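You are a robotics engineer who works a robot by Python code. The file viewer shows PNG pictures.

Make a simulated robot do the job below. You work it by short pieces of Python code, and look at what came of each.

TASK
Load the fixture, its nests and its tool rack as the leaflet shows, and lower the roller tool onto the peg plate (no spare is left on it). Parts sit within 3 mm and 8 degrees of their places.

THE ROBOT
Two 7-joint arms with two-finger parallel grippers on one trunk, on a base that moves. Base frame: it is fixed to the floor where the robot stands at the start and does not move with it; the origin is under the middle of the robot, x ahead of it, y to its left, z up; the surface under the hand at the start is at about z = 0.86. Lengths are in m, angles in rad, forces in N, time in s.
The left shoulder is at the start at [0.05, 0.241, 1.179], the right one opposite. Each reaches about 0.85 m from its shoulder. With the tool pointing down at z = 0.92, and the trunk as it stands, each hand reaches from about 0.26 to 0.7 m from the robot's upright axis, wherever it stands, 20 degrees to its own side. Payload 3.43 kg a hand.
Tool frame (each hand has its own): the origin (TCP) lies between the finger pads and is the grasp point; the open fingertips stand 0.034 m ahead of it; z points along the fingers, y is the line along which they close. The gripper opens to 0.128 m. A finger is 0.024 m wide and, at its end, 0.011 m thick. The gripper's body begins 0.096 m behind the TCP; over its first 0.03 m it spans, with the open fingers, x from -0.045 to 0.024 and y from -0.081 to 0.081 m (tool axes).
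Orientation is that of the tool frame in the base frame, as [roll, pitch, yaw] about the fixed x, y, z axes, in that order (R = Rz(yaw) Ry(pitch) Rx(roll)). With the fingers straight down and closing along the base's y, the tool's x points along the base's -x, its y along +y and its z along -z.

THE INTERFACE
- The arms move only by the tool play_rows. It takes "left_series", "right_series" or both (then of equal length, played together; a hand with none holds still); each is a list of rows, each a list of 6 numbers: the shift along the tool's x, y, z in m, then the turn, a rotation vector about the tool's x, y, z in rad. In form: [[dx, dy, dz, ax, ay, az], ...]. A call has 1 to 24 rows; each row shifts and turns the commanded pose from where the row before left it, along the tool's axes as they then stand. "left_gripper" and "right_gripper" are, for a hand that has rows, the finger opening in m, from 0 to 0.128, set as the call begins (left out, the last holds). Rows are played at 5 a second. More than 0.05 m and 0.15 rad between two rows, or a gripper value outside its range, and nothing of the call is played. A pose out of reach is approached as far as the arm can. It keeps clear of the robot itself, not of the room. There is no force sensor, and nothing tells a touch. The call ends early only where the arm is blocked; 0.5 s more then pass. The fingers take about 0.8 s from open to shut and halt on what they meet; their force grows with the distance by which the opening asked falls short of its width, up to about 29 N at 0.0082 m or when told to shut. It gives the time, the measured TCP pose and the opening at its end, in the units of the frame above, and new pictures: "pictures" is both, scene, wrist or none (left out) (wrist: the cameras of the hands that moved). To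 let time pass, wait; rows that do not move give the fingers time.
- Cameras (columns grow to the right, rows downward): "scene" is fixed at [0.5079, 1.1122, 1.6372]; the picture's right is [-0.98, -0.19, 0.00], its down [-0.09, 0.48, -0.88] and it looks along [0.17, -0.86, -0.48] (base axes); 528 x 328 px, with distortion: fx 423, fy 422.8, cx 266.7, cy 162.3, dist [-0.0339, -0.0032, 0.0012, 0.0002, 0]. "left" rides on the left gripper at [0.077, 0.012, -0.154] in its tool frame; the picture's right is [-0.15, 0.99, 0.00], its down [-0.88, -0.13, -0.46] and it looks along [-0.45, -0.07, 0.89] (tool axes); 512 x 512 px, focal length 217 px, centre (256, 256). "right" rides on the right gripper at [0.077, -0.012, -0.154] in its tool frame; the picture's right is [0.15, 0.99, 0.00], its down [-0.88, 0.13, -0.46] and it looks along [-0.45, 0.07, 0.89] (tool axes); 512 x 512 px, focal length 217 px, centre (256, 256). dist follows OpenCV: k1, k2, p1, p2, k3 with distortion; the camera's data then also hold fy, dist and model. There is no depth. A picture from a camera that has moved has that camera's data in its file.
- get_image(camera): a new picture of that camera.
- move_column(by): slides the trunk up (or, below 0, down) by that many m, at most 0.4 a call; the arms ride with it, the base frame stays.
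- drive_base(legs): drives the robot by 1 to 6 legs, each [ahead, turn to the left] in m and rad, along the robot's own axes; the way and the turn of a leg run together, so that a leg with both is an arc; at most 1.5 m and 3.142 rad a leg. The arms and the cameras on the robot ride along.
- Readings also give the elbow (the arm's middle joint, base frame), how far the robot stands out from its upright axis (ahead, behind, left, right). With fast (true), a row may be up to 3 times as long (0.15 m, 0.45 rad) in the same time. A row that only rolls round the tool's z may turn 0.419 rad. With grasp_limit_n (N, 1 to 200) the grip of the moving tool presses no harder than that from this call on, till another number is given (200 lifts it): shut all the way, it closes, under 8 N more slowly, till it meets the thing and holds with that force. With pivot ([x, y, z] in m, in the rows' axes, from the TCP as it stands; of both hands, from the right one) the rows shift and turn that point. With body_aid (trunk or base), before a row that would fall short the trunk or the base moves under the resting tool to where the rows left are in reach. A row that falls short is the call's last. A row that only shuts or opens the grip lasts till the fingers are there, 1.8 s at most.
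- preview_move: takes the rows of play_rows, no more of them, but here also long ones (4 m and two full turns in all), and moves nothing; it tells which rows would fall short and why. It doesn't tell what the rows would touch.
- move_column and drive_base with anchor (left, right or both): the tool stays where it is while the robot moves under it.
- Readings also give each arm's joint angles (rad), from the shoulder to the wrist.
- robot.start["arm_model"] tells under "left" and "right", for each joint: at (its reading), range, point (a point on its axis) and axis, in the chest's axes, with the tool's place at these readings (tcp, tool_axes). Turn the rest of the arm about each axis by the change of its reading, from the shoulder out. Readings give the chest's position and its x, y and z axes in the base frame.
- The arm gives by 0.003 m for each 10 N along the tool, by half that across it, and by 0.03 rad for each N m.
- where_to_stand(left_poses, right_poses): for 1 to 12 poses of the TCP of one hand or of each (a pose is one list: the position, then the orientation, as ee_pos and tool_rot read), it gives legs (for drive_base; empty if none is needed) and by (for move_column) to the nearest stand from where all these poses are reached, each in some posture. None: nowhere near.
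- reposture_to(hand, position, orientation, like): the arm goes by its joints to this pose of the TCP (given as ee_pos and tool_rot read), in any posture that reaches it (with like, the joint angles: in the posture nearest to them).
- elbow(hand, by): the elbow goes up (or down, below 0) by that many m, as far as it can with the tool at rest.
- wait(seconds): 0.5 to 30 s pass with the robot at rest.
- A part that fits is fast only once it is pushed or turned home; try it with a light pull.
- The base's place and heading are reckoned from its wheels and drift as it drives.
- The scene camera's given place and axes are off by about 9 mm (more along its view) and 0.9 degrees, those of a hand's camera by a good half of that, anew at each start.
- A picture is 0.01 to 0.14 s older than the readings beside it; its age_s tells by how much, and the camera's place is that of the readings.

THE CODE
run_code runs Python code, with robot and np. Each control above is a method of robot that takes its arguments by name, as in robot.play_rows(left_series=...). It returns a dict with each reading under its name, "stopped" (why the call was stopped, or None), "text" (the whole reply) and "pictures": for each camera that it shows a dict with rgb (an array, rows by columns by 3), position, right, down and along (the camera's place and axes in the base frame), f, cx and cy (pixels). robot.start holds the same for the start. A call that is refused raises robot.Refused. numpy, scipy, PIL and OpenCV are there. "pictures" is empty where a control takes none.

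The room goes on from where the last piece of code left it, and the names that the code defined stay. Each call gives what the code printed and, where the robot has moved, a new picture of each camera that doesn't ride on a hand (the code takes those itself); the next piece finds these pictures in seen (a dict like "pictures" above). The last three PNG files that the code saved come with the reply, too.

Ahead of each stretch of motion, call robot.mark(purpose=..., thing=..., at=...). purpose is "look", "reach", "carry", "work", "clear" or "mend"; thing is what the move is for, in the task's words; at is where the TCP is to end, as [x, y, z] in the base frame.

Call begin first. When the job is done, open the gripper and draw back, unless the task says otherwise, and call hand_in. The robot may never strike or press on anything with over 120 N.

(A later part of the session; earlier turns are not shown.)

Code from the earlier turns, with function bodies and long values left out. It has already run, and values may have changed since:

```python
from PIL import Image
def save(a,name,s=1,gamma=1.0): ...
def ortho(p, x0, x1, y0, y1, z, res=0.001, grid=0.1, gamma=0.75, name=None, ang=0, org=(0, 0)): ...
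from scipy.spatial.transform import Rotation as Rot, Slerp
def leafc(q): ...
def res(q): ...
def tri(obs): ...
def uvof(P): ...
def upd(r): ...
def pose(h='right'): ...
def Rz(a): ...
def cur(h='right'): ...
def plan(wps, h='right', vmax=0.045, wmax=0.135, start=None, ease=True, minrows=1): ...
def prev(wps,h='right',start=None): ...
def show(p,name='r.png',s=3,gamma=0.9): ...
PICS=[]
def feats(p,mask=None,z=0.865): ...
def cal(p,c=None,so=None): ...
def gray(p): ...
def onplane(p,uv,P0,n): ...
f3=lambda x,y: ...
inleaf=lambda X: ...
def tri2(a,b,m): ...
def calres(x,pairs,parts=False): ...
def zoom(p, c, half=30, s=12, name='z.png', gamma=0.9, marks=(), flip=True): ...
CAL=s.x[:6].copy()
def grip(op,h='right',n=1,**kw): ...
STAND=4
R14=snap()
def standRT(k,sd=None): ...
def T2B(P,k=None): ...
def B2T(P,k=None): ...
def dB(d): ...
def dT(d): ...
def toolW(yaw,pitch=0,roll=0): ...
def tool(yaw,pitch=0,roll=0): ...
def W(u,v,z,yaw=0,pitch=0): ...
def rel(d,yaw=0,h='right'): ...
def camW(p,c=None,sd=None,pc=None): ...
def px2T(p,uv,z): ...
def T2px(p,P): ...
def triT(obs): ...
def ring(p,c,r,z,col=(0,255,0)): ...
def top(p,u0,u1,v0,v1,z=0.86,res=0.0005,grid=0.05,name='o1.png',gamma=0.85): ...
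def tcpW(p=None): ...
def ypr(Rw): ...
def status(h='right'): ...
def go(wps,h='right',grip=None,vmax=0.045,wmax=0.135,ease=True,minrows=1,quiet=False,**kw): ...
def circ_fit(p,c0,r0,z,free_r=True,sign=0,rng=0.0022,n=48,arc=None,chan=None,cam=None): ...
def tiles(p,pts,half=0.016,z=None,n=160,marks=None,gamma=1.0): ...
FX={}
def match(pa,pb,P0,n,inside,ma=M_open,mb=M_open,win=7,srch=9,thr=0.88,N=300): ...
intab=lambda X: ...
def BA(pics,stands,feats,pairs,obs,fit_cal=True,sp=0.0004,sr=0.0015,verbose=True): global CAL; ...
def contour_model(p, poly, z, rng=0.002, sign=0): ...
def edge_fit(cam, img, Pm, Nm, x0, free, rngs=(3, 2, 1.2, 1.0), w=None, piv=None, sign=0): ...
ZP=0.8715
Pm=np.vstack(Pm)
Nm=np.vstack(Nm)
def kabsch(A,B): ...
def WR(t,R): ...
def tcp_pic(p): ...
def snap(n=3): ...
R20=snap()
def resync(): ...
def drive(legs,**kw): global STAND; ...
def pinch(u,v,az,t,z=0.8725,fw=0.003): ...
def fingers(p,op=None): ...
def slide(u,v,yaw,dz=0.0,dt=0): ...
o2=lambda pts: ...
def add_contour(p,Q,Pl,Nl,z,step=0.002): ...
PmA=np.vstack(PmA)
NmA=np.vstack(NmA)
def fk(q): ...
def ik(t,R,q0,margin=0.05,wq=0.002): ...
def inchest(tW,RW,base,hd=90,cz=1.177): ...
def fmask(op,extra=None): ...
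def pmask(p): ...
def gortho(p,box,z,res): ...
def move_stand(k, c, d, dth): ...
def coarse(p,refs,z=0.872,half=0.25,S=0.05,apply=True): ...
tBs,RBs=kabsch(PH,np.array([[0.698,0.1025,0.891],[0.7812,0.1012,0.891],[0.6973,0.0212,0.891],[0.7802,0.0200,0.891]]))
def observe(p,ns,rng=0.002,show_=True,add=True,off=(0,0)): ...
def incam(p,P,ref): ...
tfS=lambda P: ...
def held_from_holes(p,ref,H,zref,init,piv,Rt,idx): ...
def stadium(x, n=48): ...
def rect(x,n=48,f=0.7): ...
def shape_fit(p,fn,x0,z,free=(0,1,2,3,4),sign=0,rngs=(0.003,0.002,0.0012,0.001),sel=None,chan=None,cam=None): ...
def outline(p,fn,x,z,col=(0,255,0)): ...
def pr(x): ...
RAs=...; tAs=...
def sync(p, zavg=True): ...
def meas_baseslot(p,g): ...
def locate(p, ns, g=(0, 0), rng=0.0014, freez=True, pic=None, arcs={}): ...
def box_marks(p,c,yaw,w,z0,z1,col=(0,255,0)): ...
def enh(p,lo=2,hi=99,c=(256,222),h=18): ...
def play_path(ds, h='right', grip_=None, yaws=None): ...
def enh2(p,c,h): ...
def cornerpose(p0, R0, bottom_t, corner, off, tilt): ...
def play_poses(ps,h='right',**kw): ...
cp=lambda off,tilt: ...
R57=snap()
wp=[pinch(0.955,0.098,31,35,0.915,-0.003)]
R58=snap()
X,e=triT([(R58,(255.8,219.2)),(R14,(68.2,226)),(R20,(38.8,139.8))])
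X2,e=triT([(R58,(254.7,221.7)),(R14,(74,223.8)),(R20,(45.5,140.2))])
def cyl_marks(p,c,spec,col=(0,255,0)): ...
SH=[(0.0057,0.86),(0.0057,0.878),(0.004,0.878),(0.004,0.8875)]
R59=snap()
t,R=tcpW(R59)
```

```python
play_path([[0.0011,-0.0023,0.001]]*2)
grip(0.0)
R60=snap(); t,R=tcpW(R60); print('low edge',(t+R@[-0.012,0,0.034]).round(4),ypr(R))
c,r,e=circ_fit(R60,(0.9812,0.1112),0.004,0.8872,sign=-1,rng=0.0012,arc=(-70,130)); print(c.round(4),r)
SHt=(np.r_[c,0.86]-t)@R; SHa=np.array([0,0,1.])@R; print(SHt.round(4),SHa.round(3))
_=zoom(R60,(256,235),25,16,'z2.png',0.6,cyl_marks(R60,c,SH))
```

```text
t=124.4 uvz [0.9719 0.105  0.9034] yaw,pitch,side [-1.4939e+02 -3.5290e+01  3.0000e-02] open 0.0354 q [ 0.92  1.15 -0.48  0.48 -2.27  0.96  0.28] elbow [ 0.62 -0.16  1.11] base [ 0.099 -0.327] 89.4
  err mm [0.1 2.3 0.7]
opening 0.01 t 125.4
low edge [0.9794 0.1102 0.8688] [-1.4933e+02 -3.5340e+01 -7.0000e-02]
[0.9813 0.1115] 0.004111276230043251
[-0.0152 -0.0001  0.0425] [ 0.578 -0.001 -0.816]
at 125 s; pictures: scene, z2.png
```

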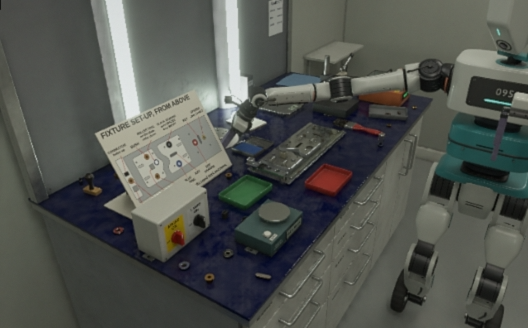

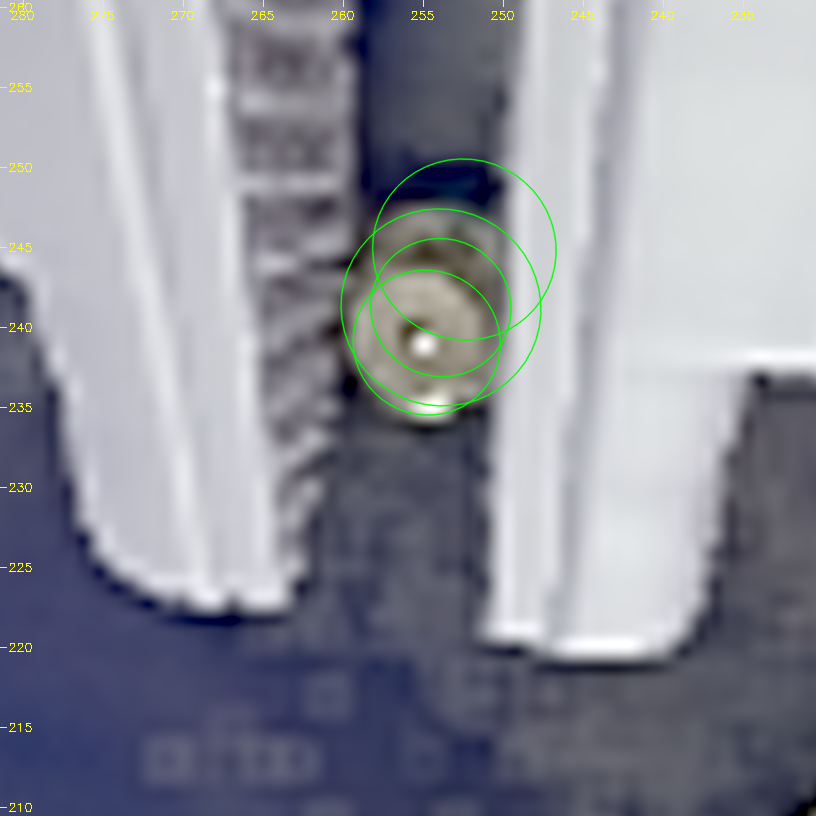

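```python
RW60=tcpW(R60)[1]
def hold(bottom,Rw,bt): return WR(np.asarray(bottom,float)-Rw@bt,Rw)
TA=FX['Ash'][0]; print(TA.round(4))
sync(R60)
robot.mark(purpose='carry',thing='shaft',at=hold(TA,RW60,SHt)[0].tolist())
go([hold([0.972,0.10,0.90],RW60,SHt),hold([0.82,-0.04,0.93],RW60,SHt),hold(TA+[-0.001,-0.002,0.012],RW60,SHt)],vmax=0.04)
R61=snap(); t,R=tcpW(R61); P=t+R@SHt; print(P.round(4),ypr(R))
_=top(R61,0.70,0.84,-0.14,0.04,0.891,0.00016,0.01,gamma=1.0)
```

```text
[ 0.7799 -0.0676  0.891 ]
t=127.9 uvz [ 0.7682 -0.0759  0.9472] yaw,pitch,side [-149.15  -35.18    0.26] open 0.0105 q [ 0.55  2.27 -1.24  2.12 -2.13  0.6   1.55] elbow [ 0.6  -0.37  1.34] base [ 0.099 -0.327] 89.4
  rows 10 err mm [-0.3  0.   0.7] deg [-0.36 -0.03  0.18]
[ 0.78   -0.0712  0.9042] [-149.1   -35.25    0.21]
at 128 s; pictures: scene, o1.png
```

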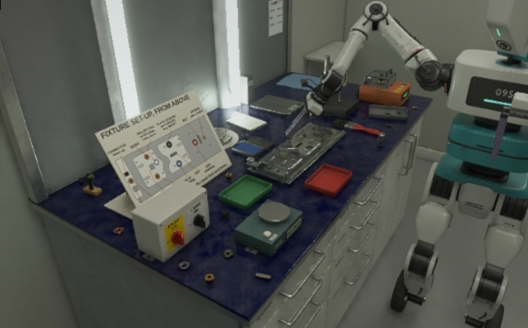

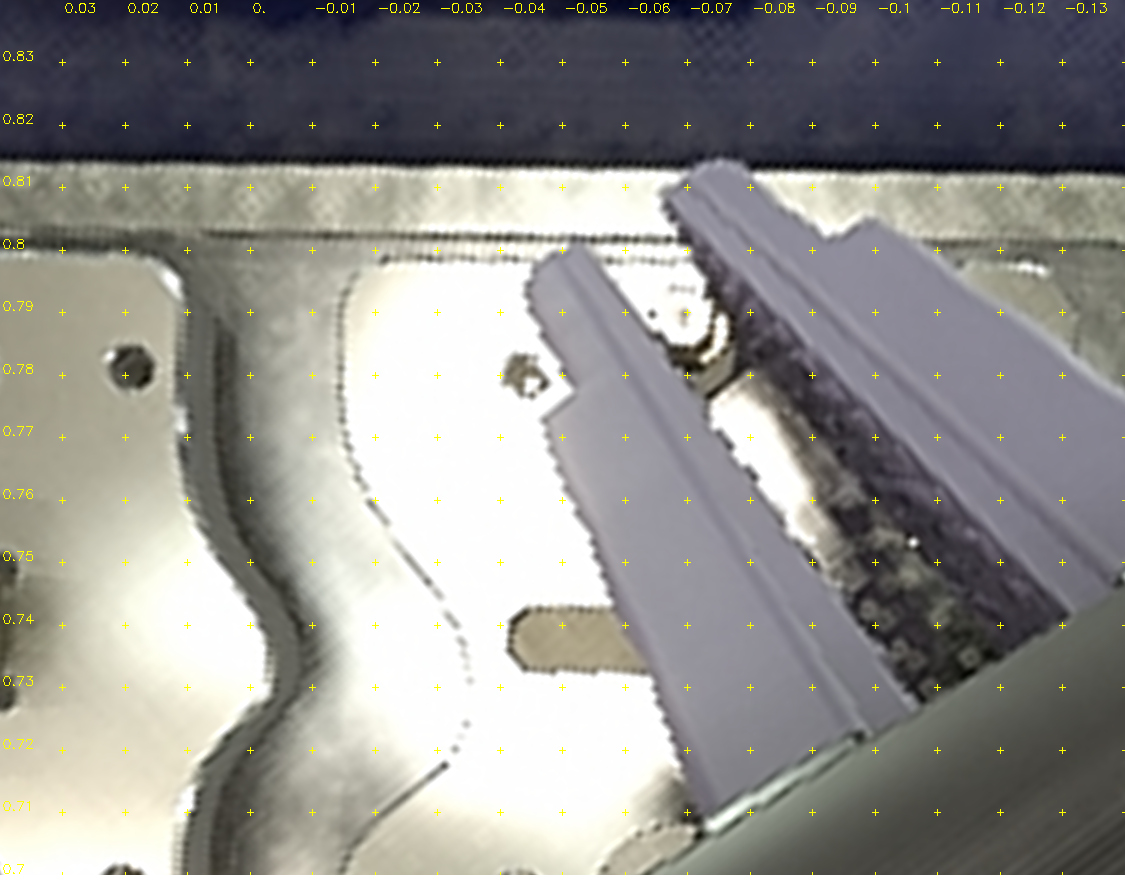

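```python
tfSA=lambda P:P@RAs.T+tAs
PAs,NAs=tfSA(PmA),NmA@RAs.T
xs=stadium([0.8967,-0.7005,np.radians(127.3),0.046,0.0110]); PAs=np.r_[PAs,tfSA(np.c_[xs[0],np.full(len(xs[0]),ZP)])]; NAs=np.r_[NAs,np.c_[xs[1],np.zeros(len(xs[1]))]@RAs.T]
SLOTA=tfSA(np.array([0.8967,-0.7005,ZP])); print('slot A',SLOTA.round(4))
PBs,NBs=tfS(Pm),Nm@RBs.T
def visible(p,P,extra=None):
    uv=T2px(p,P); m=pmask(p) if extra is None else extra; ok=(uv.min(1)>4)&(uv.max(1)<507)
    ui=np.clip(np.round(uv).astype(int),0,511); return ok&(m[ui[:,1],ui[:,0]]>0)
def locate_edges(p,Pw,Nw,g=(0,0),pic=None,c=None):
    ok=visible(p,Pw+[g[0],g[1],0]); piv=Pw[ok].mean(0)
    x,tf,e,fr=edge_fit(camW(p),p['rgb'],Pw[ok],Nw[ok],[g[0],g[1],0,0,0,0],[0,1,5],rngs=(2.5,1.5,1,1),piv=piv)
    print('edges',(x[:2]*1000).round(2),'yaw',np.degrees(x[5]).round(2),'res',round(e,2),'n',ok.sum())
    if pic: zoom(p,T2px(p,piv) if c is None else c,80,7,pic,1.0,[(u,(0,255,0)) for u in T2px(p,tf(Pw[ok]))[::2]])
    f=lambda P:tf(np.asarray(P,float)); f.yaw=np.degrees(x[5]); return f
f=locate(R61,['Bf1','Bn1','Af2','Bbf'],g=(0.0005,-0.0013),pic='z.png'); f2=locate_edges(R61,PAs,NAs,g=(0.0005,-0.0013),pic='z2.png')
print('hole',f(TA).round(4),f2(TA).round(4),'shaft',P.round(4))
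_=zoom(R61,(256,235),25,16,'z3.png',1.0,[ring(R61,P,r,P[2]+z-0.86) for r,z in SH])
```

```text
slot A [ 0.7378 -0.0619  0.891 ]
locate [ 0.81 -1.44  0.46] yaw -0.6 res px [-0.1  0.1 -0.1  0.1 -0.1 -0.4  0.7  0. ]
edges [-0.43 -1.55] yaw -0.9 res 0.2 n 74
hole [ 0.7799 -0.0692  0.8915] [ 0.7787 -0.0697  0.891 ] shaft [ 0.78   -0.0712  0.9042]
at 128 s; pictures: z.png, z2.png, z3.png
```

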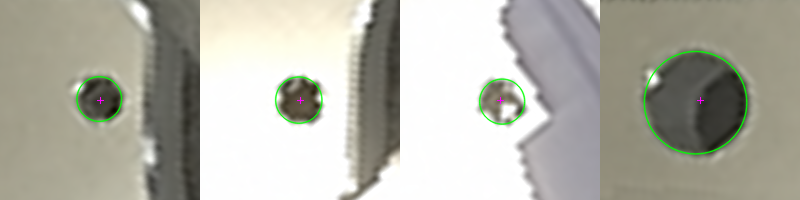

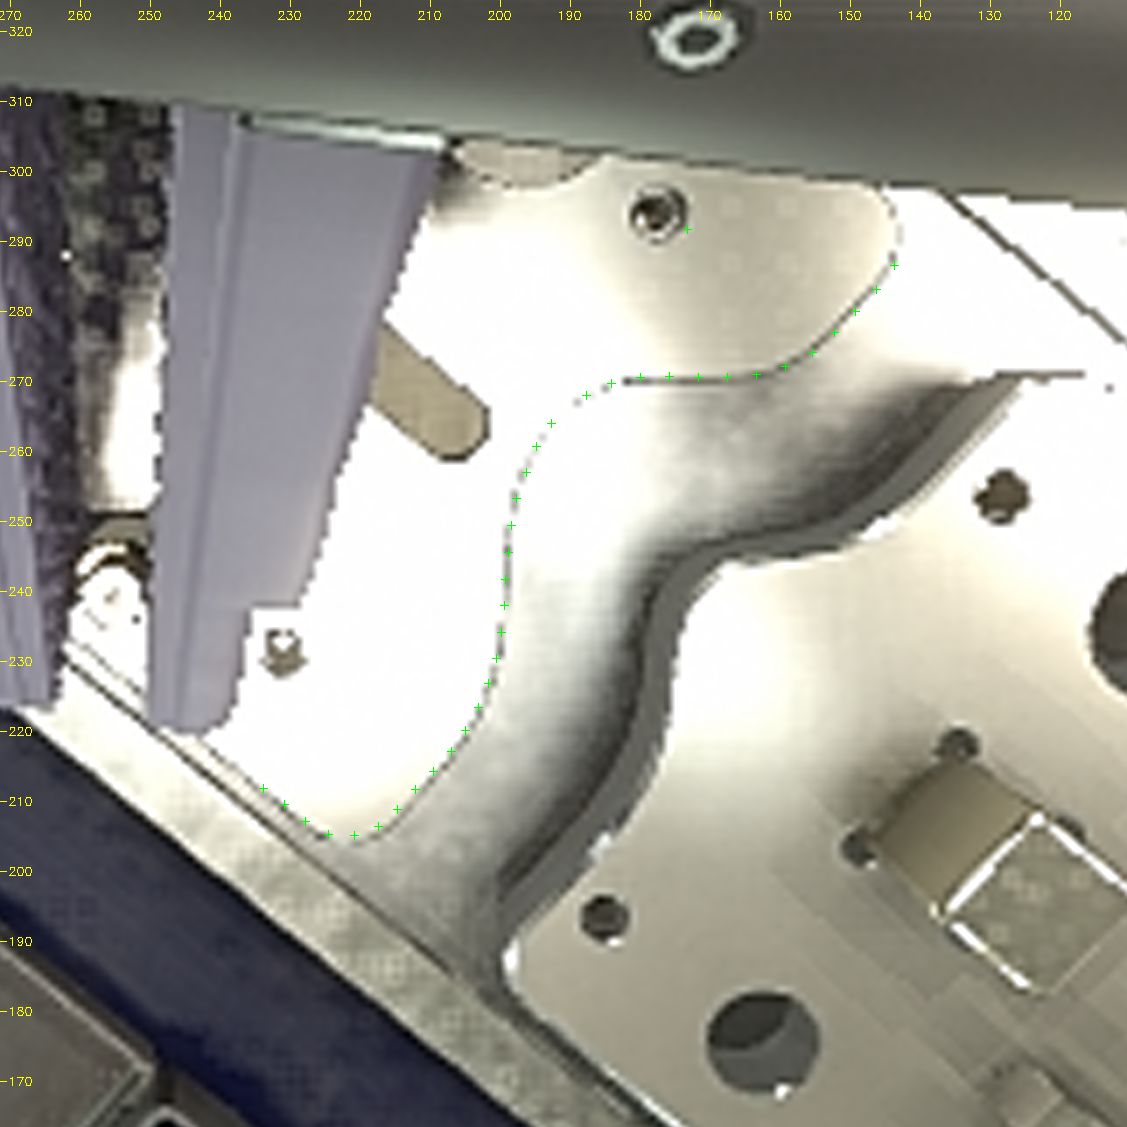

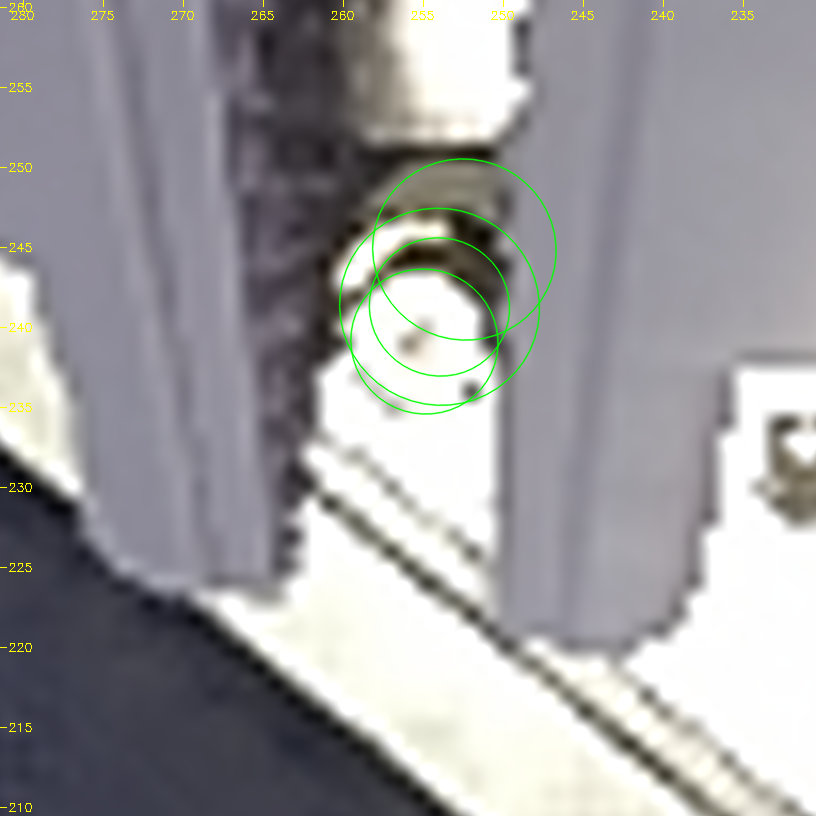

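```python
SHt2=SHt+np.array([-0.0003,0.0003,-0.0002])
def holeA(p,T,g=(0.0005,-0.0013)):
    f=locate(p,['Bf1','Bn1','Af2','Bbf'],g=g); f2=locate_edges(p,PAs,NAs,g=g); a=circ_fit(p,FX['Af2'][0][:2]+g,0.0034,0.891,rng=0.0013)[0]
    b=np.r_[a,0.891]+(T-FX['Af2'][0]); print('  est',f(T).round(4),f2(T).round(4),b.round(4)); return (f(T)+f2(T)+b)/3
H=holeA(R61,TA); t,R=tcpW(R61); P=t+R@SHt2; d=H+[0,0,0.003]-P; print(d.round(4))
go([rel(d)],vmax=0.005)
R62=snap(); H=holeA(R62,TA); t,R=tcpW(R62); P=t+R@SHt2; print('rel',((P-H)*1000).round(1))
_=zoom(R62,(256,240),20,20,'z3.png',1.0,[ring(R62,P,r,P[2]+z-0.86) for r,z in SH[:1]]+[ring(R62,H,0.006,0.891,(255,0,0))])
```

```text
locate [ 0.81 -1.44  0.46] yaw -0.6 res px [-0.1  0.1 -0.1  0.1 -0.1 -0.4  0.7  0. ]
edges [-0.43 -1.55] yaw -0.9 res 0.2 n 74
  est [ 0.7799 -0.0692  0.8915] [ 0.7787 -0.0697  0.891 ] [ 0.7804 -0.069   0.891 ]
[-0.0002  0.0024 -0.01  ]
t=128.9 uvz [ 0.7704 -0.0739  0.9375] yaw,pitch,side [-149.04  -35.18    0.26] open 0.0105 q [ 0.56  2.24 -1.25  2.1  -2.17  0.61  1.57] elbow [ 0.6  -0.36  1.33] base [ 0.099 -0.327] 89.4
  rows 4 err mm [ 2.1 -0.3  1. ] deg [-0.36 -0.03  0.29]
locate [-0.88 -0.07  0.28] yaw 0.07 res px [-0.2 -0.6  0.4  0.4 -1.4  0.3  0.2 -0.3]
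edges [-2.44 -0.39] yaw -0.88 res 0.18 n 70
  est [ 0.7791 -0.0676  0.8913] [ 0.7767 -0.0684  0.891 ] [ 0.7803 -0.0684  0.891 ]
rel [0.7 0.3 2.1]
at 129 s; pictures: scene, z3.png
```

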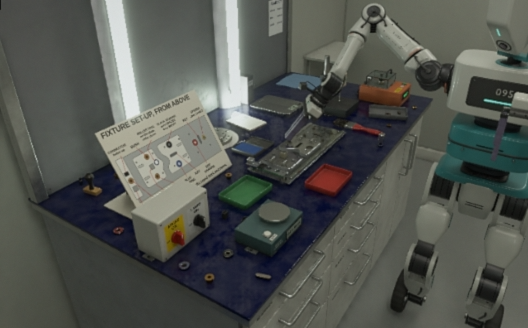

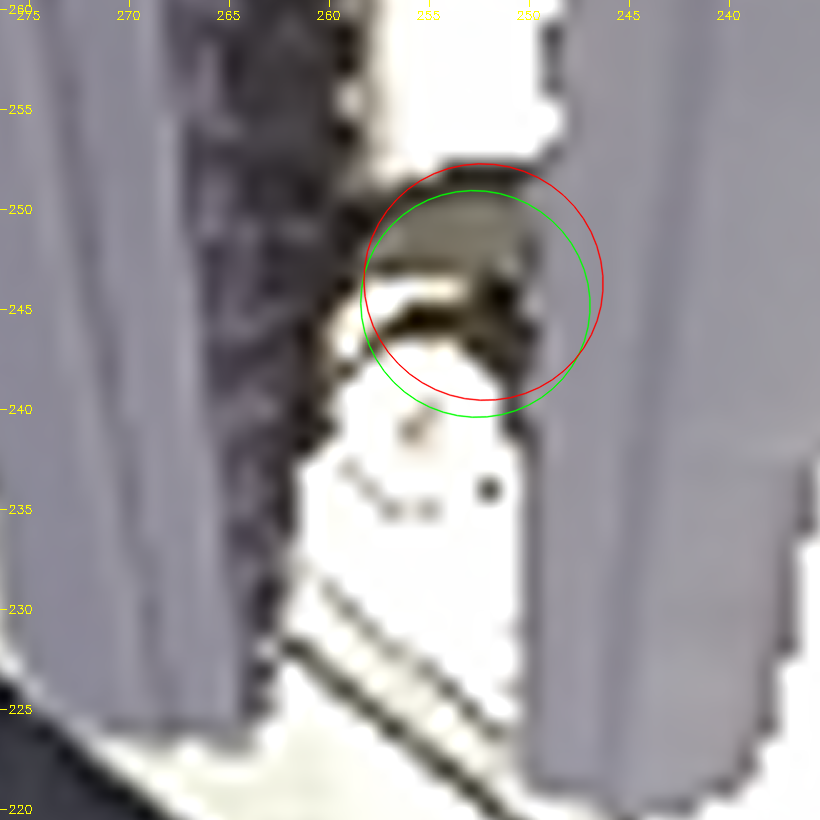

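```python
play_path([[-0.0002,0,-0.002],[-0.0002,0,-0.004],[-0.0002,0,-0.006]])
R63=snap(); H=holeA(R63,TA); t,R=tcpW(R63); P=t+R@SHt2; print('rel',((P-H)*1000).round(1))
_=zoom(R63,(256,240),20,20,'z3.png',1.0,[ring(R63,P,r,P[2]+z-0.86) for r,z in SH[:1]]+[ring(R63,H,0.006,0.891,(255,0,0))])
```

```text
t=129.8 uvz [ 0.7694 -0.0745  0.9358] yaw,pitch,side [-149.1   -35.75    0.26] open 0.0105 q [ 0.56  2.23 -1.26  2.1  -2.2   0.62  1.59] elbow [ 0.6  -0.36  1.33] base [ 0.099 -0.327] 89.4
  err mm [ 1.3 -0.9  5.3]
locate [ 0.69 -0.8   0.18] yaw -0.38 res px [ 0.  -0.  -0.1  0.3 -0.2 -0.5  0.6  0. ]
edges [-0.42 -0.99] yaw -0.77 res 0.14 n 67
  est [ 0.78   -0.0685  0.8912] [ 0.7788 -0.069   0.891 ] [ 0.78   -0.0689  0.891 ]
rel [1.6 0.4 1.6]
at 130 s; pictures: scene, z3.png
```

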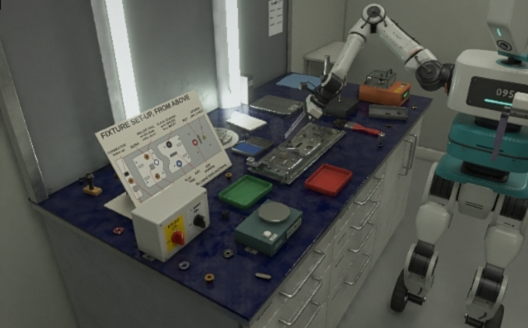

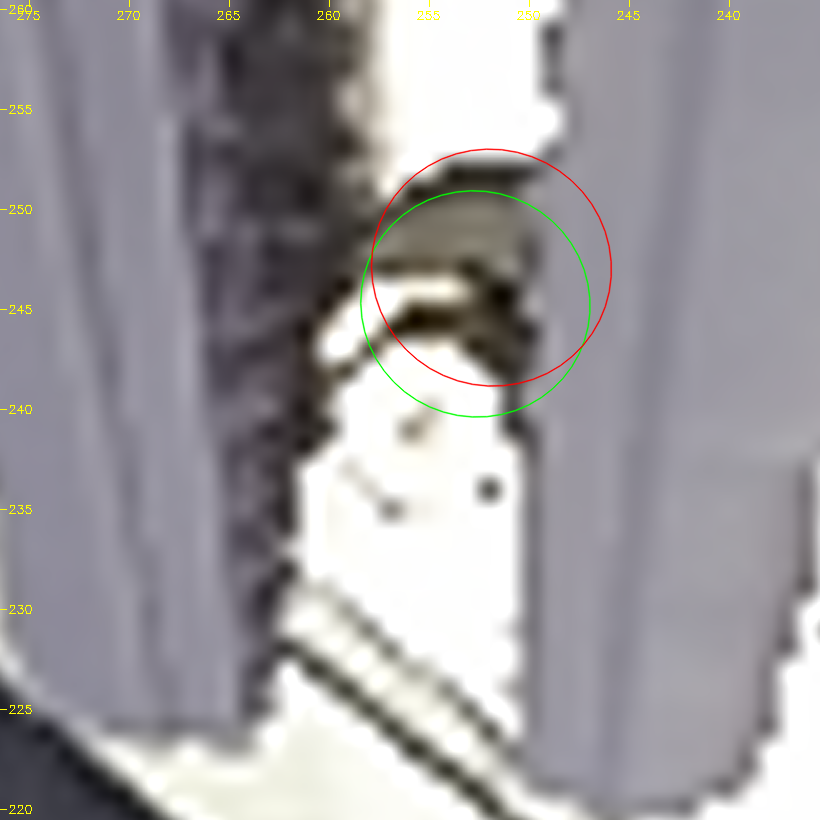

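```python
play_path([[0,0,0.0033],[-0.0006,-0.0001,0.0033],[-0.0012,-0.0003,0.0033],[-0.0016,-0.0004,0.0033],[-0.0016,-0.0004,0.002]])
R64=snap(); H=holeA(R64,TA); t,R=tcpW(R64); P=t+R@SHt2; print('rel',((P-H)*1000).round(1))
_=zoom(R64,(256,240),20,20,'z3.png',1.0,[ring(R64,P,r,P[2]+z-0.86) for r,z in SH[:1]]+[ring(R64,H,0.006,0.891,(255,0,0))])
```

```text
t=130.9 uvz [ 0.7695 -0.0736  0.9372] yaw,pitch,side [-149.1   -35.58    0.26] open 0.0105 q [ 0.57  2.23 -1.26  2.11 -2.2   0.62  1.59] elbow [ 0.6  -0.36  1.32] base [ 0.099 -0.327] 89.4
  err mm [3.  0.4 4.7]
locate [ 0.83 -2.22  0.6 ] yaw -0.43 res px [-0.1  0.  -0.1  0.1 -0.1 -0.4  0.5  0.1]
edges [-0.14 -2.56] yaw -0.51 res 0.15 n 79
  est [ 0.7801 -0.0699  0.8916] [ 0.7793 -0.0704  0.891 ] [ 0.7802 -0.0701  0.891 ]
rel [ 0.5 -0.2  2.3]
at 131 s; pictures: scene, z3.png
```

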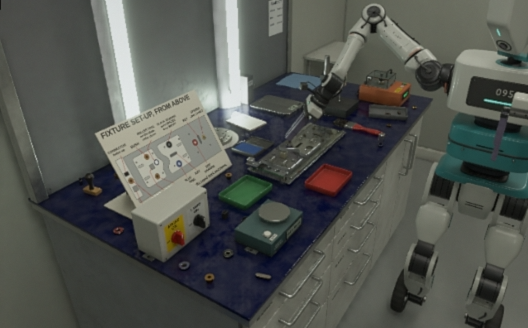

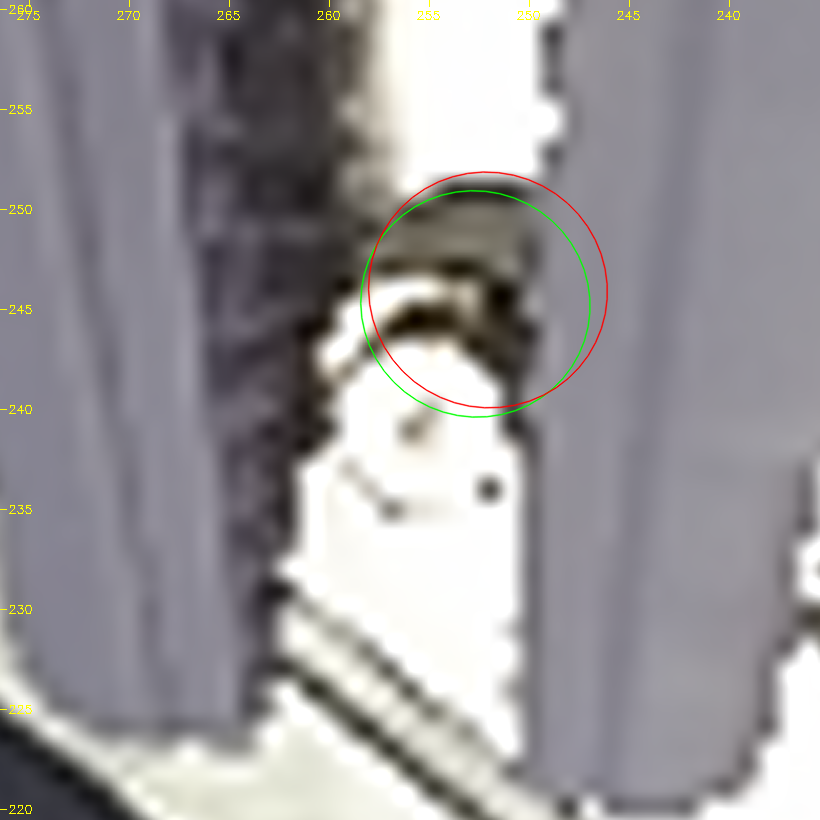

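```python
import inspect
status()
```

```text
t=130.9 uvz [ 0.7695 -0.0736  0.9372] yaw,pitch,side [-149.1   -35.58    0.26] open 0.0105 q [ 0.57  2.23 -1.26  2.11 -2.2   0.62  1.59] elbow [ 0.6  -0.36  1.32] base [ 0.099 -0.327] 89.4
at 131 s; pictures: none, as the robot has not moved
```

```python
p=R65=snap(5)
H=holeA(p,TA); t,R=tcpW(p); P=t+R@SHt2
print('rel',((P-H)*1000).round(1),'cmd-tcp',(dT(cur('right')[0]-p['tcp'][0])*1000).round(1), SHt2)
show(p,'a.png',2)
c=T2px(p,H)
mk=[ring(p,H,0.006,H[2],(255,0,0))]+cyl_marks(p,P,[(0.0055,P[2]),(0.0055,P[2]+0.018),(0.004,P[2]+0.0275)])
a=zoom(p,c,22,12,None,1.6,marks=mk); b=zoom(p,c,22,12,None,1.6)
Image.fromarray(np.hstack([a,b])).save('z.png')
```

```text
locate [ 0.84 -2.21  0.59] yaw -0.43 res px [-0.1  0.  -0.1  0.1 -0.1 -0.4  0.6  0.1]
edges [-0.15 -2.57] yaw -0.53 res 0.17 n 79
  est [ 0.7801 -0.0699  0.8916] [ 0.7793 -0.0704  0.891 ] [ 0.7802 -0.0701  0.891 ]
rel [ 0.5 -0.2  2.3] cmd-tcp [-3.4  2.3 -4.5] [-0.0155169   0.00015273  0.04232756]
at 131 s; pictures: a.png, z.png
```

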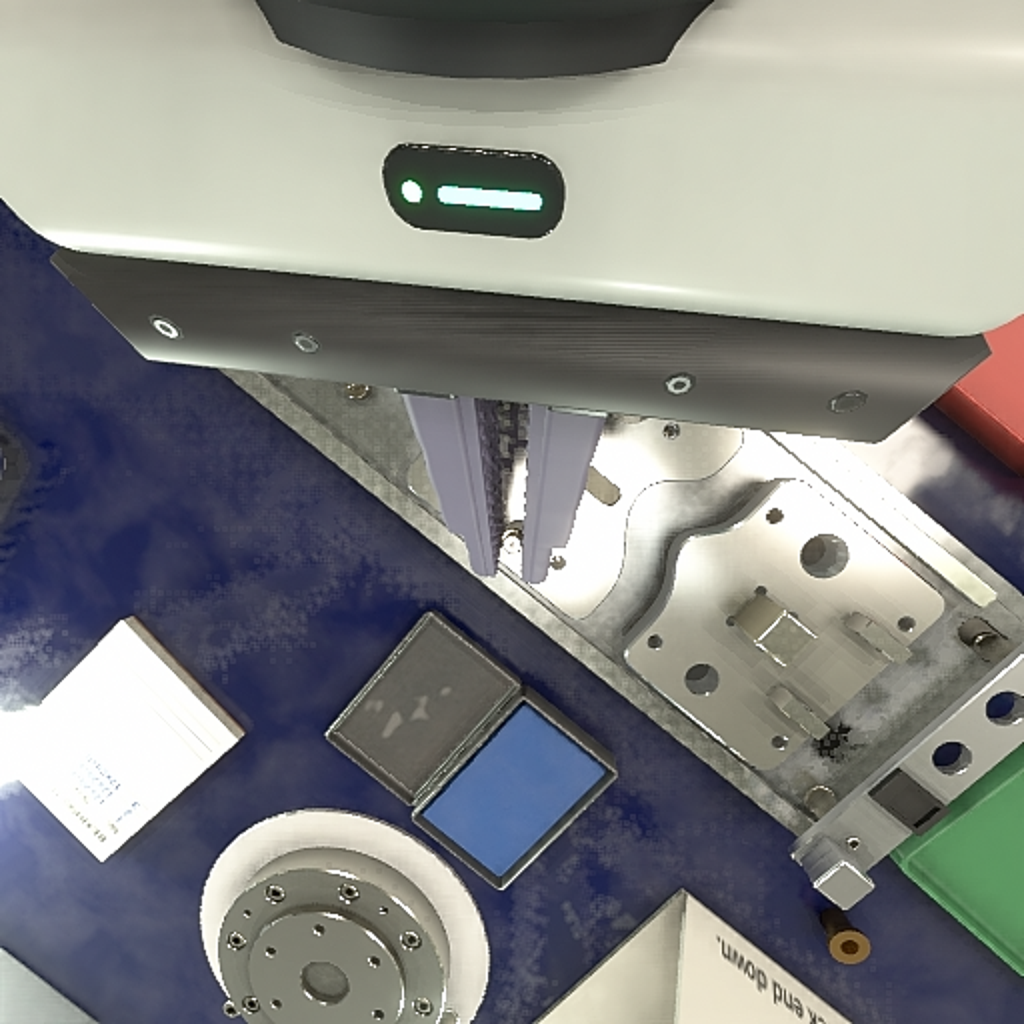

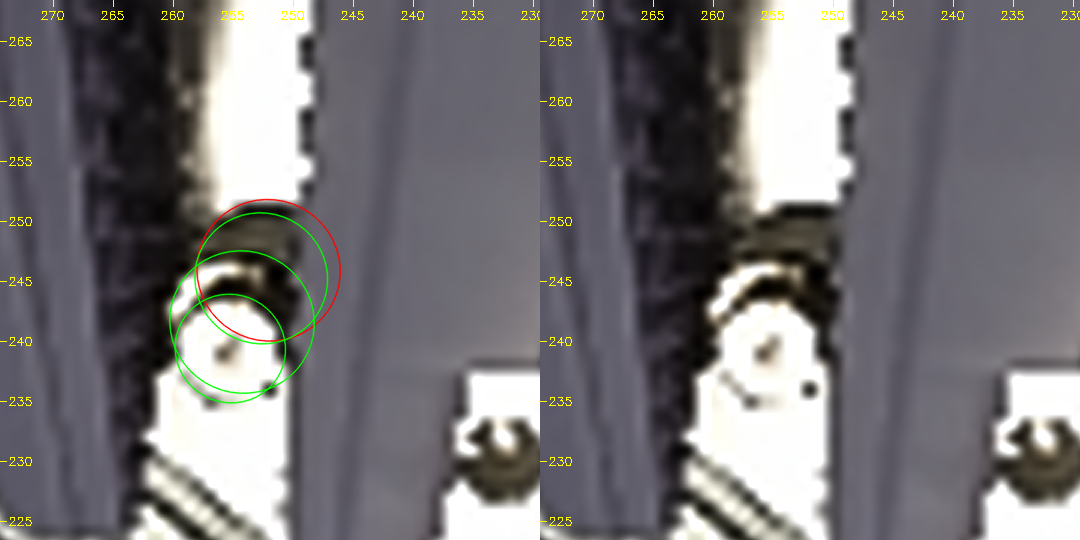

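```python
for p,k in PICS[-9:]:
    t,R=tcpW(p)
    print(p['id'],'tcp',t.round(4),'read-pic',(dT(p['tcp_read'][0]-p['tcp'][0])*1000).round(1),'cmd',None if p['cmd'] is None else B2T(p['cmd'][0],p['stand']).round(4),ypr(R),'P',(t+R@SHt2).round(4),p['open'])
print(B2T(cur('right')[0]).round(4), ypr(standRT(STAND)[0].T@cur('right')[1]))
print(CAL)
```

```text
57 tcp [ 0.781  -0.0296  1.0101] read-pic [ 0.1  0.7 -0.4] cmd [ 0.78 -0.03  1.01] [-165.24   -7.8    -0.37] P [ 0.7717 -0.0319  0.966 ] 0.0304
58 tcp [0.9442 0.089  0.9493] read-pic [-1.8  1.7  1.2] cmd [0.9441 0.0915 0.9497] [-1.488e+02 -3.485e+01  3.000e-02] P [0.9541 0.0948 0.9057] 0.0354
59 tcp [0.9694 0.1072 0.9001] read-pic [-0.  1.  1.] cmd [0.9706 0.105  0.9017] [-1.4935e+02 -3.5370e+01 -3.0000e-02] P [0.9797 0.1131 0.8566] 0.0354
60 tcp [0.9709 0.1051 0.9035] read-pic [ 0.8 -0.1  0. ] cmd [0.9717 0.1027 0.9027] [-1.4933e+02 -3.5340e+01 -7.0000e-02] P [0.9811 0.111  0.86  ] 0.01
61 tcp [ 0.7696 -0.0775  0.9477] read-pic [-1.4  1.5 -0.5] cmd [ 0.7685 -0.0759  0.9465] [-149.1   -35.25    0.21] P [ 0.7799 -0.0717  0.9042] 0.0105
62 tcp [ 0.7692 -0.0736  0.9367] read-pic [ 1.3 -0.2  0.8] cmd [ 0.7683 -0.0736  0.9365] [-149.02  -35.23    0.27] P [ 0.7794 -0.0679  0.8932] 0.0105
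63 tcp [ 0.7707 -0.0743  0.9361] read-pic [-1.3 -0.1 -0.3] cmd [ 0.7681 -0.0736  0.9305] [-149.01  -35.71    0.25] P [ 0.7812 -0.0684  0.8927] 0.0105
64 tcp [ 0.7699 -0.0762  0.937 ] read-pic [-0.4  2.6  0.2] cmd [ 0.7665 -0.074   0.9325] [-149.02  -35.55    0.25] P [ 0.7803 -0.0703  0.8935] 0.0105
65 tcp [ 0.7699 -0.0762  0.937 ] read-pic [-0.4  2.6  0.2] cmd [ 0.7665 -0.074   0.9325] [-149.02  -35.55    0.25] P [ 0.7803 -0.0703  0.8935] 0.0105
[ 0.7665 -0.074   0.9325] [-1.4933e+02 -3.5340e+01 -7.0000e-02]
[ 0.00035453  0.00352411  0.00193844 -0.00475859  0.0058456  -0.00498152]
at 131 s; pictures: none, as the robot has not moved
```

```python
robot.mark(purpose='work',thing='shaft',at=[float(x) for x in cur('right')[0]+dB([0.001,0,-0.003])])
play_path([[0,0.0003,0.001],[0.0002,0.0005,0.0018],[0.0004,0.0005,0.0024],[0.0004,0.0005,0.0024],[0.0007,0.0004,0.0015],[0.001,0.0004,0.0],[0.001,0.0004,-0.001]])
def chk_shaft(p,H=None,bt=None,gam=1.6):
    bt=SHt2 if bt is None else bt
    if H is None: H=holeA(p,TA)
    t,R=tcpW(p); P=t+R@bt
    print('rel',((P-H)*1000).round(1),'cmd-tcp',(dT(cur('right')[0]-p['tcp'][0])*1000).round(1),'P',P.round(4))
    c=T2px(p,H)
    mk=[ring(p,H,0.006,H[2],(255,0,0))]+cyl_marks(p,P,[(0.0055,P[2]),(0.0055,P[2]+0.018),(0.004,P[2]+0.0275)])
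    a=zoom(p,c,22,12,None,gam,marks=mk); b=zoom(p,c,22,12,None,gam)
    Image.fromarray(np.hstack([a,b])).save('z.png'); return P-H
p=R66=snap(5); chk_shaft(p)
```

```text
t=132.4 uvz [ 0.7689 -0.0731  0.9376] yaw,pitch,side [-149.16  -35.52    0.35] open 0.0105 q [ 0.57  2.23 -1.26  2.11 -2.2   0.62  1.59] elbow [ 0.6  -0.37  1.32] base [ 0.099 -0.327] 89.4
  err mm [1.4 0.4 6.1]
locate [ 0.48 -2.04 -0.02] yaw 0.03 res px [-0.1 -0.4  0.   0.2 -0.1  0.   0.3  0. ]
edges [-0.98 -2.78] yaw -0.66 res 0.25 n 80
  est [ 0.7804 -0.0696  0.891 ] [ 0.7784 -0.0707  0.891 ] [ 0.7805 -0.0697  0.891 ]
rel [-1.  -0.1  2. ] cmd-tcp [-0.7  2.3 -5. ] P [ 0.7787 -0.07    0.893 ]
at 132 s; pictures: scene, z.png
```

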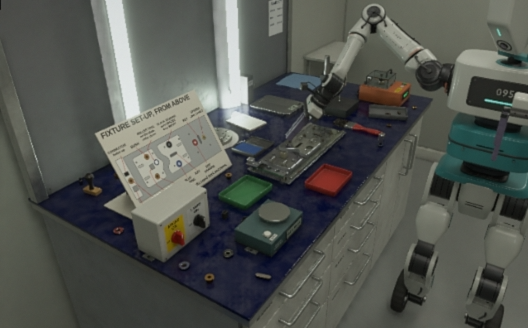

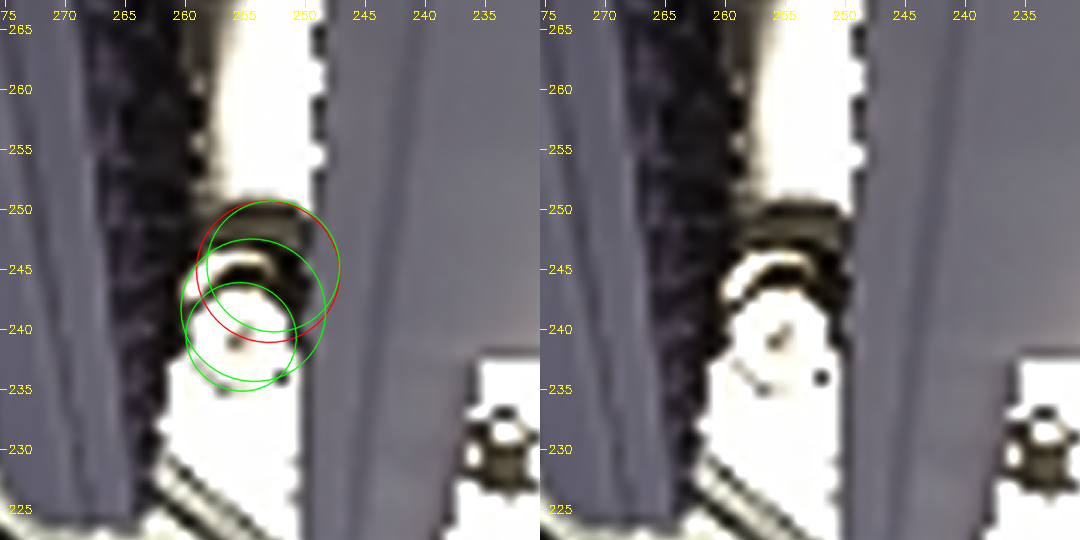

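```python
def leanpose(p0,R0,bt,e,tilt,off):
    # lean the part's top toward bench direction e about its bottom centre, then shift by off (bench axes)
    C=p0+R0@bt; e=np.array([e[0],e[1],0.]); e/=np.linalg.norm(e)
    Q=Rot.from_rotvec(dB(np.cross([0,0,1.],e))*np.radians(tilt)).as_matrix()
    return (C+Q@(p0-C)+dB(off),Q@R0)
R0_=cur('right')[1]; P0_=T2B([0.7683,-0.0735,0.9365])
E=np.array([-0.514,0.858,0]); Fw=np.array([0.858,0.514,0]); Z=np.array([0,0,1.])
L=lambda tilt,d,z,f=0:leanpose(P0_,R0_,SHt2,E,tilt,(E*d+Z*z+Fw*f)/1000)
play_poses([L(0,0,0.5),L(5,-1.5,1.8),L(10,-2.5,1.8),L(10,-2.5,-1,0.2),L(10,-2.5,-3,0.5),L(10,-1.3,-3.5,0.6),L(10,0,-4,0.6),L(10,1.2,-4,0.6)])
p=R67=snap(5); chk_shaft(p)
```

```text
t=134.2 uvz [ 0.7658 -0.0696  0.9363] yaw,pitch,side [-149.43  -36.31   10.68] open 0.0105 q [ 0.48  2.15 -1.12  2.12 -2.21  0.88  1.57] elbow [ 0.61 -0.34  1.31] base [ 0.099 -0.327] 89.4
  err mm [ 1.5 -3.9  4.5]
locate [ 0.06 -1.38 -0.58] yaw -0.48 res px [-0.1  0.  -0.1  0.2 -0.  -0.3  0.4 -0. ]
edges [-0.68 -2.05] yaw -0.16 res 0.12 n 79
  est [ 0.7793 -0.0691  0.8904] [ 0.7791 -0.0697  0.891 ] [ 0.78   -0.0692  0.891 ]
rel [ 1.6 -1.5  2.3] cmd-tcp [-2.   4.3 -3.9] P [ 0.7811 -0.0709  0.8931]
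at 134 s; pictures: scene, z.png
```

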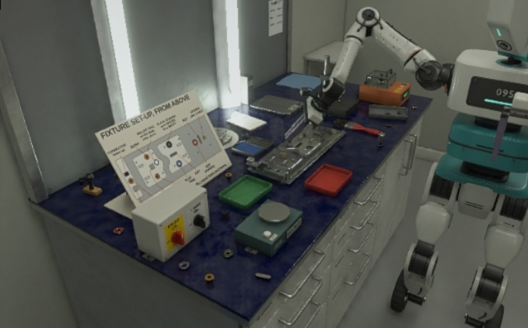

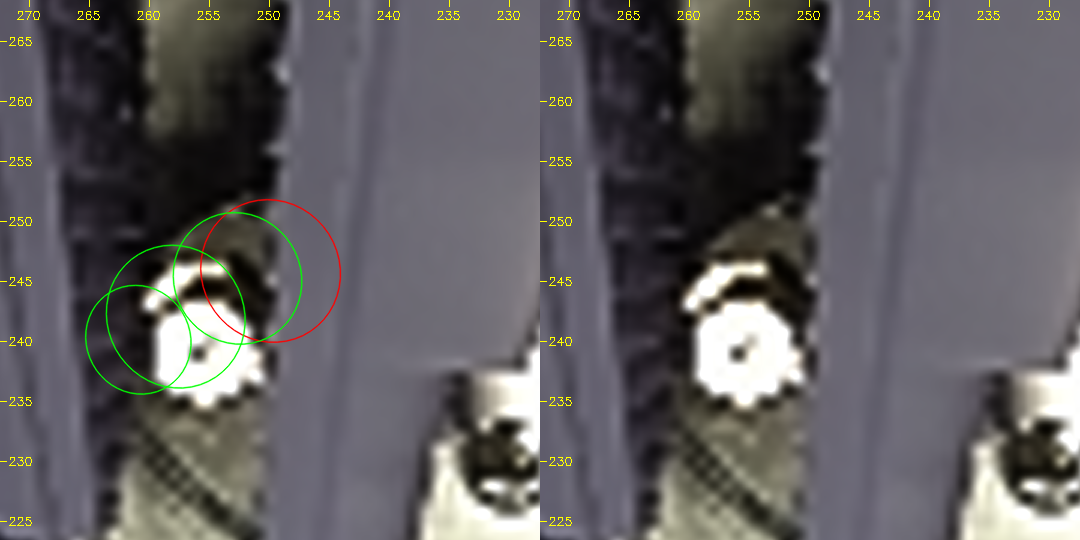

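```python
play_poses([L(10,1.2,-3,0.4),L(10,1.4,-2,0.2),L(10,1.6,-1.5,0.1),L(10,1.6,-1.8,0.1)])
p=R68=snap(5); r=chk_shaft(p); print('E,F',r@E*1000,r@Fw*1000)
```

```text
t=135.2 uvz [ 0.7645 -0.0671  0.936 ] yaw,pitch,side [-149.16  -36.03   10.48] open 0.0105 q [ 0.47  2.15 -1.11  2.12 -2.19  0.87  1.56] elbow [ 0.61 -0.34  1.31] base [ 0.099 -0.327] 89.4
  err mm [ 0.8 -1.5  2. ]
locate [ 0.2  -1.61 -0.17] yaw -0.11 res px [-0.3 -0.2  0.1  0.1  0.   0.1  0.1 -0. ]
edges [-0.83 -2.14] yaw 0.18 res 0.14 n 81
  est [ 0.7799 -0.0692  0.8908] [ 0.7792 -0.0696  0.891 ] [ 0.78   -0.0692  0.891 ]
rel [-0.1 -0.5  2.4] cmd-tcp [-1.4  3.5 -2. ] P [ 0.7796 -0.0699  0.8934]
E,F -0.37067174459640084 -0.3950872306447504
at 135 s; pictures: scene, z.png
```

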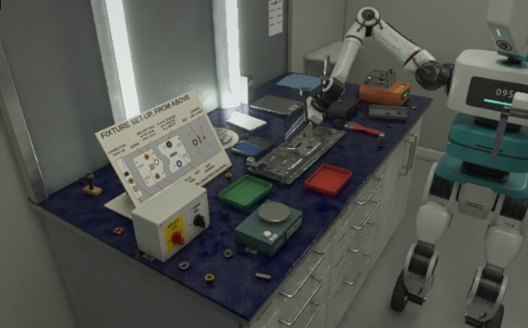

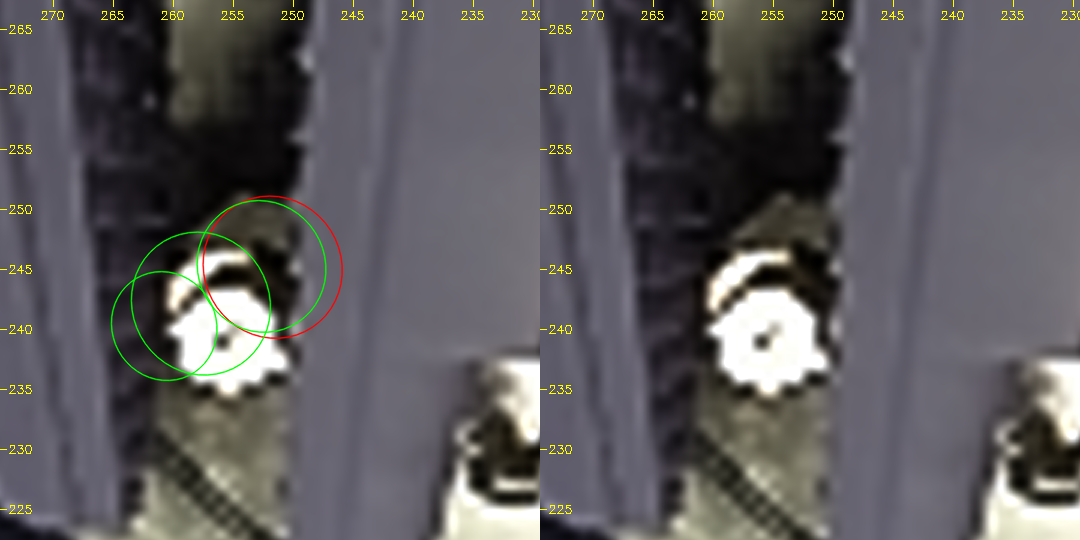

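```python
play_poses([L(10,1.6,-2.8,0.2),L(7,1.6,-3.2,0.2),L(4.5,1.4,-3.6,0.2),L(2,1.2,-4,0.2),L(0,1.0,-4.5,0.2),L(-0.8,0.6,-5.5,0.2),L(-0.5,0.3,-6.5,0.2)])
p=R69=snap(5); r=chk_shaft(p); print('E,F',r@E*1000,r@Fw*1000)
```

```text
t=136.9 uvz [ 0.768  -0.0734  0.9312] yaw,pitch,side [-149.03  -35.35   -0.4 ] open 0.0105 q [ 0.56  2.22 -1.28  2.1  -2.22  0.6   1.61] elbow [ 0.6  -0.36  1.33] base [ 0.099 -0.327] 89.4
  err mm [-0.5  0.1  1.2]
locate [-0.59 -1.   -0.76] yaw -0.13 res px [-0.5 -0.3  0.1  0.2 -0.   0.1  0.2 -0.1]
edges [-1.5  -1.35] yaw -0.69 res 0.26 n 83
  est [ 0.7791 -0.0686  0.8902] [ 0.7779 -0.0693  0.891 ] [ 0.7791 -0.0687  0.891 ]
rel [-0.6  0.1 -3.9] cmd-tcp [ 0.4  1.4 -0.4] P [ 0.7781 -0.0687  0.8869]
E,F 0.39427200219377945 -0.44341386171364355
at 137 s; pictures: scene, z.png
```

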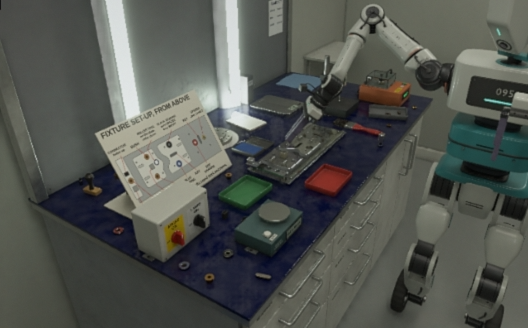

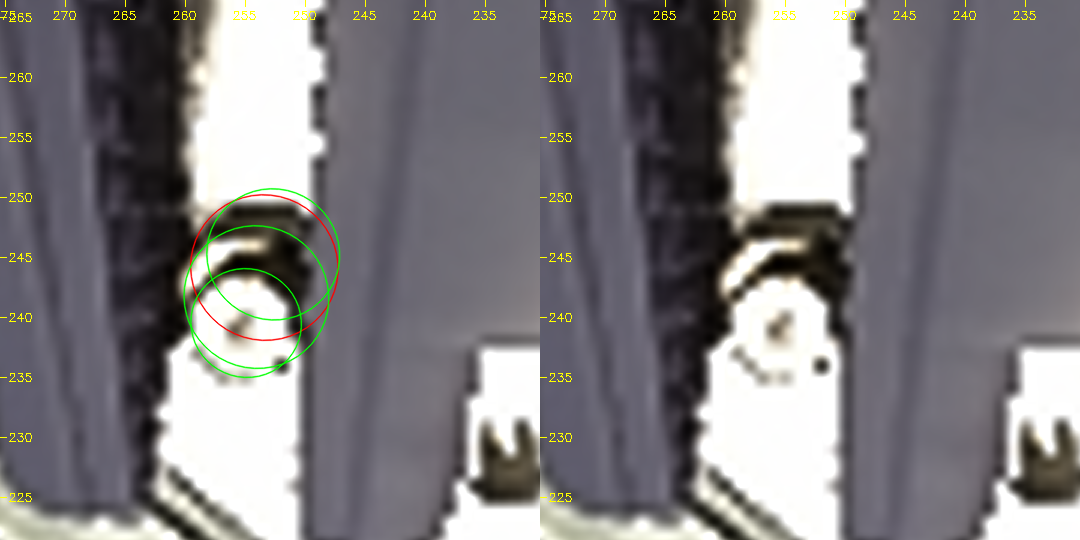

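```python
play_poses([L(0,0.2,-8,0.2)])
robot.mark(purpose='clear',thing='shaft',at=[float(x) for x in cur('right')[0]+dB([0,0,0.04])])
grip(0.026)
go([rel([-0.004,-0.002,0.04])])
p=R70=snap(5)
H=holeA(p,TA); c=T2px(p,H)
ims=[]
for zb in (0.881,):
    mk=[ring(p,H,0.006,H[2],(255,0,0))]+cyl_marks(p,H,[(0.0055,zb+0.018),(0.004,zb+0.0275)])
    ims.append(zoom(p,c,22,12,None,1.6,marks=mk))
Image.fromarray(np.hstack(ims+[zoom(p,c,22,12,None,1.6)])).save('z.png'); show(p,'a.png',2)
```

```text
t=137.3 uvz [ 0.7684 -0.0729  0.929 ] yaw,pitch,side [-1.490e+02 -3.529e+01 -1.200e-01] open 0.0105 q [ 0.56  2.21 -1.28  2.1  -2.22  0.61  1.61] elbow [ 0.6  -0.36  1.32] base [ 0.099 -0.327] 89.4
  err mm [0.  0.3 0.5]
opening 0.0266 t 138.1
t=139.3 uvz [ 0.7651 -0.0757  0.9693] yaw,pitch,side [-149.25  -35.18    0.4 ] open 0.0266 q [ 0.52  2.33 -1.18  2.13 -2.03  0.6   1.49] elbow [ 0.58 -0.37  1.35] base [ 0.099 -0.327] 89.4
  rows 3 err mm [ 0.8 -0.4  0.8] deg [-0.48 -0.11  0.08]
locate [ 0.73 -1.28 -0.07] yaw -0.11 res px [-0.  -0.1 -0.1  0.2 -0.1 -0.1  0.3  0.1]
edges [-0.07 -1.54] yaw -0.49 res 0.15 n 69
  est [ 0.7805 -0.0689  0.8909] [ 0.7796 -0.0692  0.891 ] [ 0.7805 -0.069   0.891 ]
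at 139 s; pictures: scene, z.png, a.png
```

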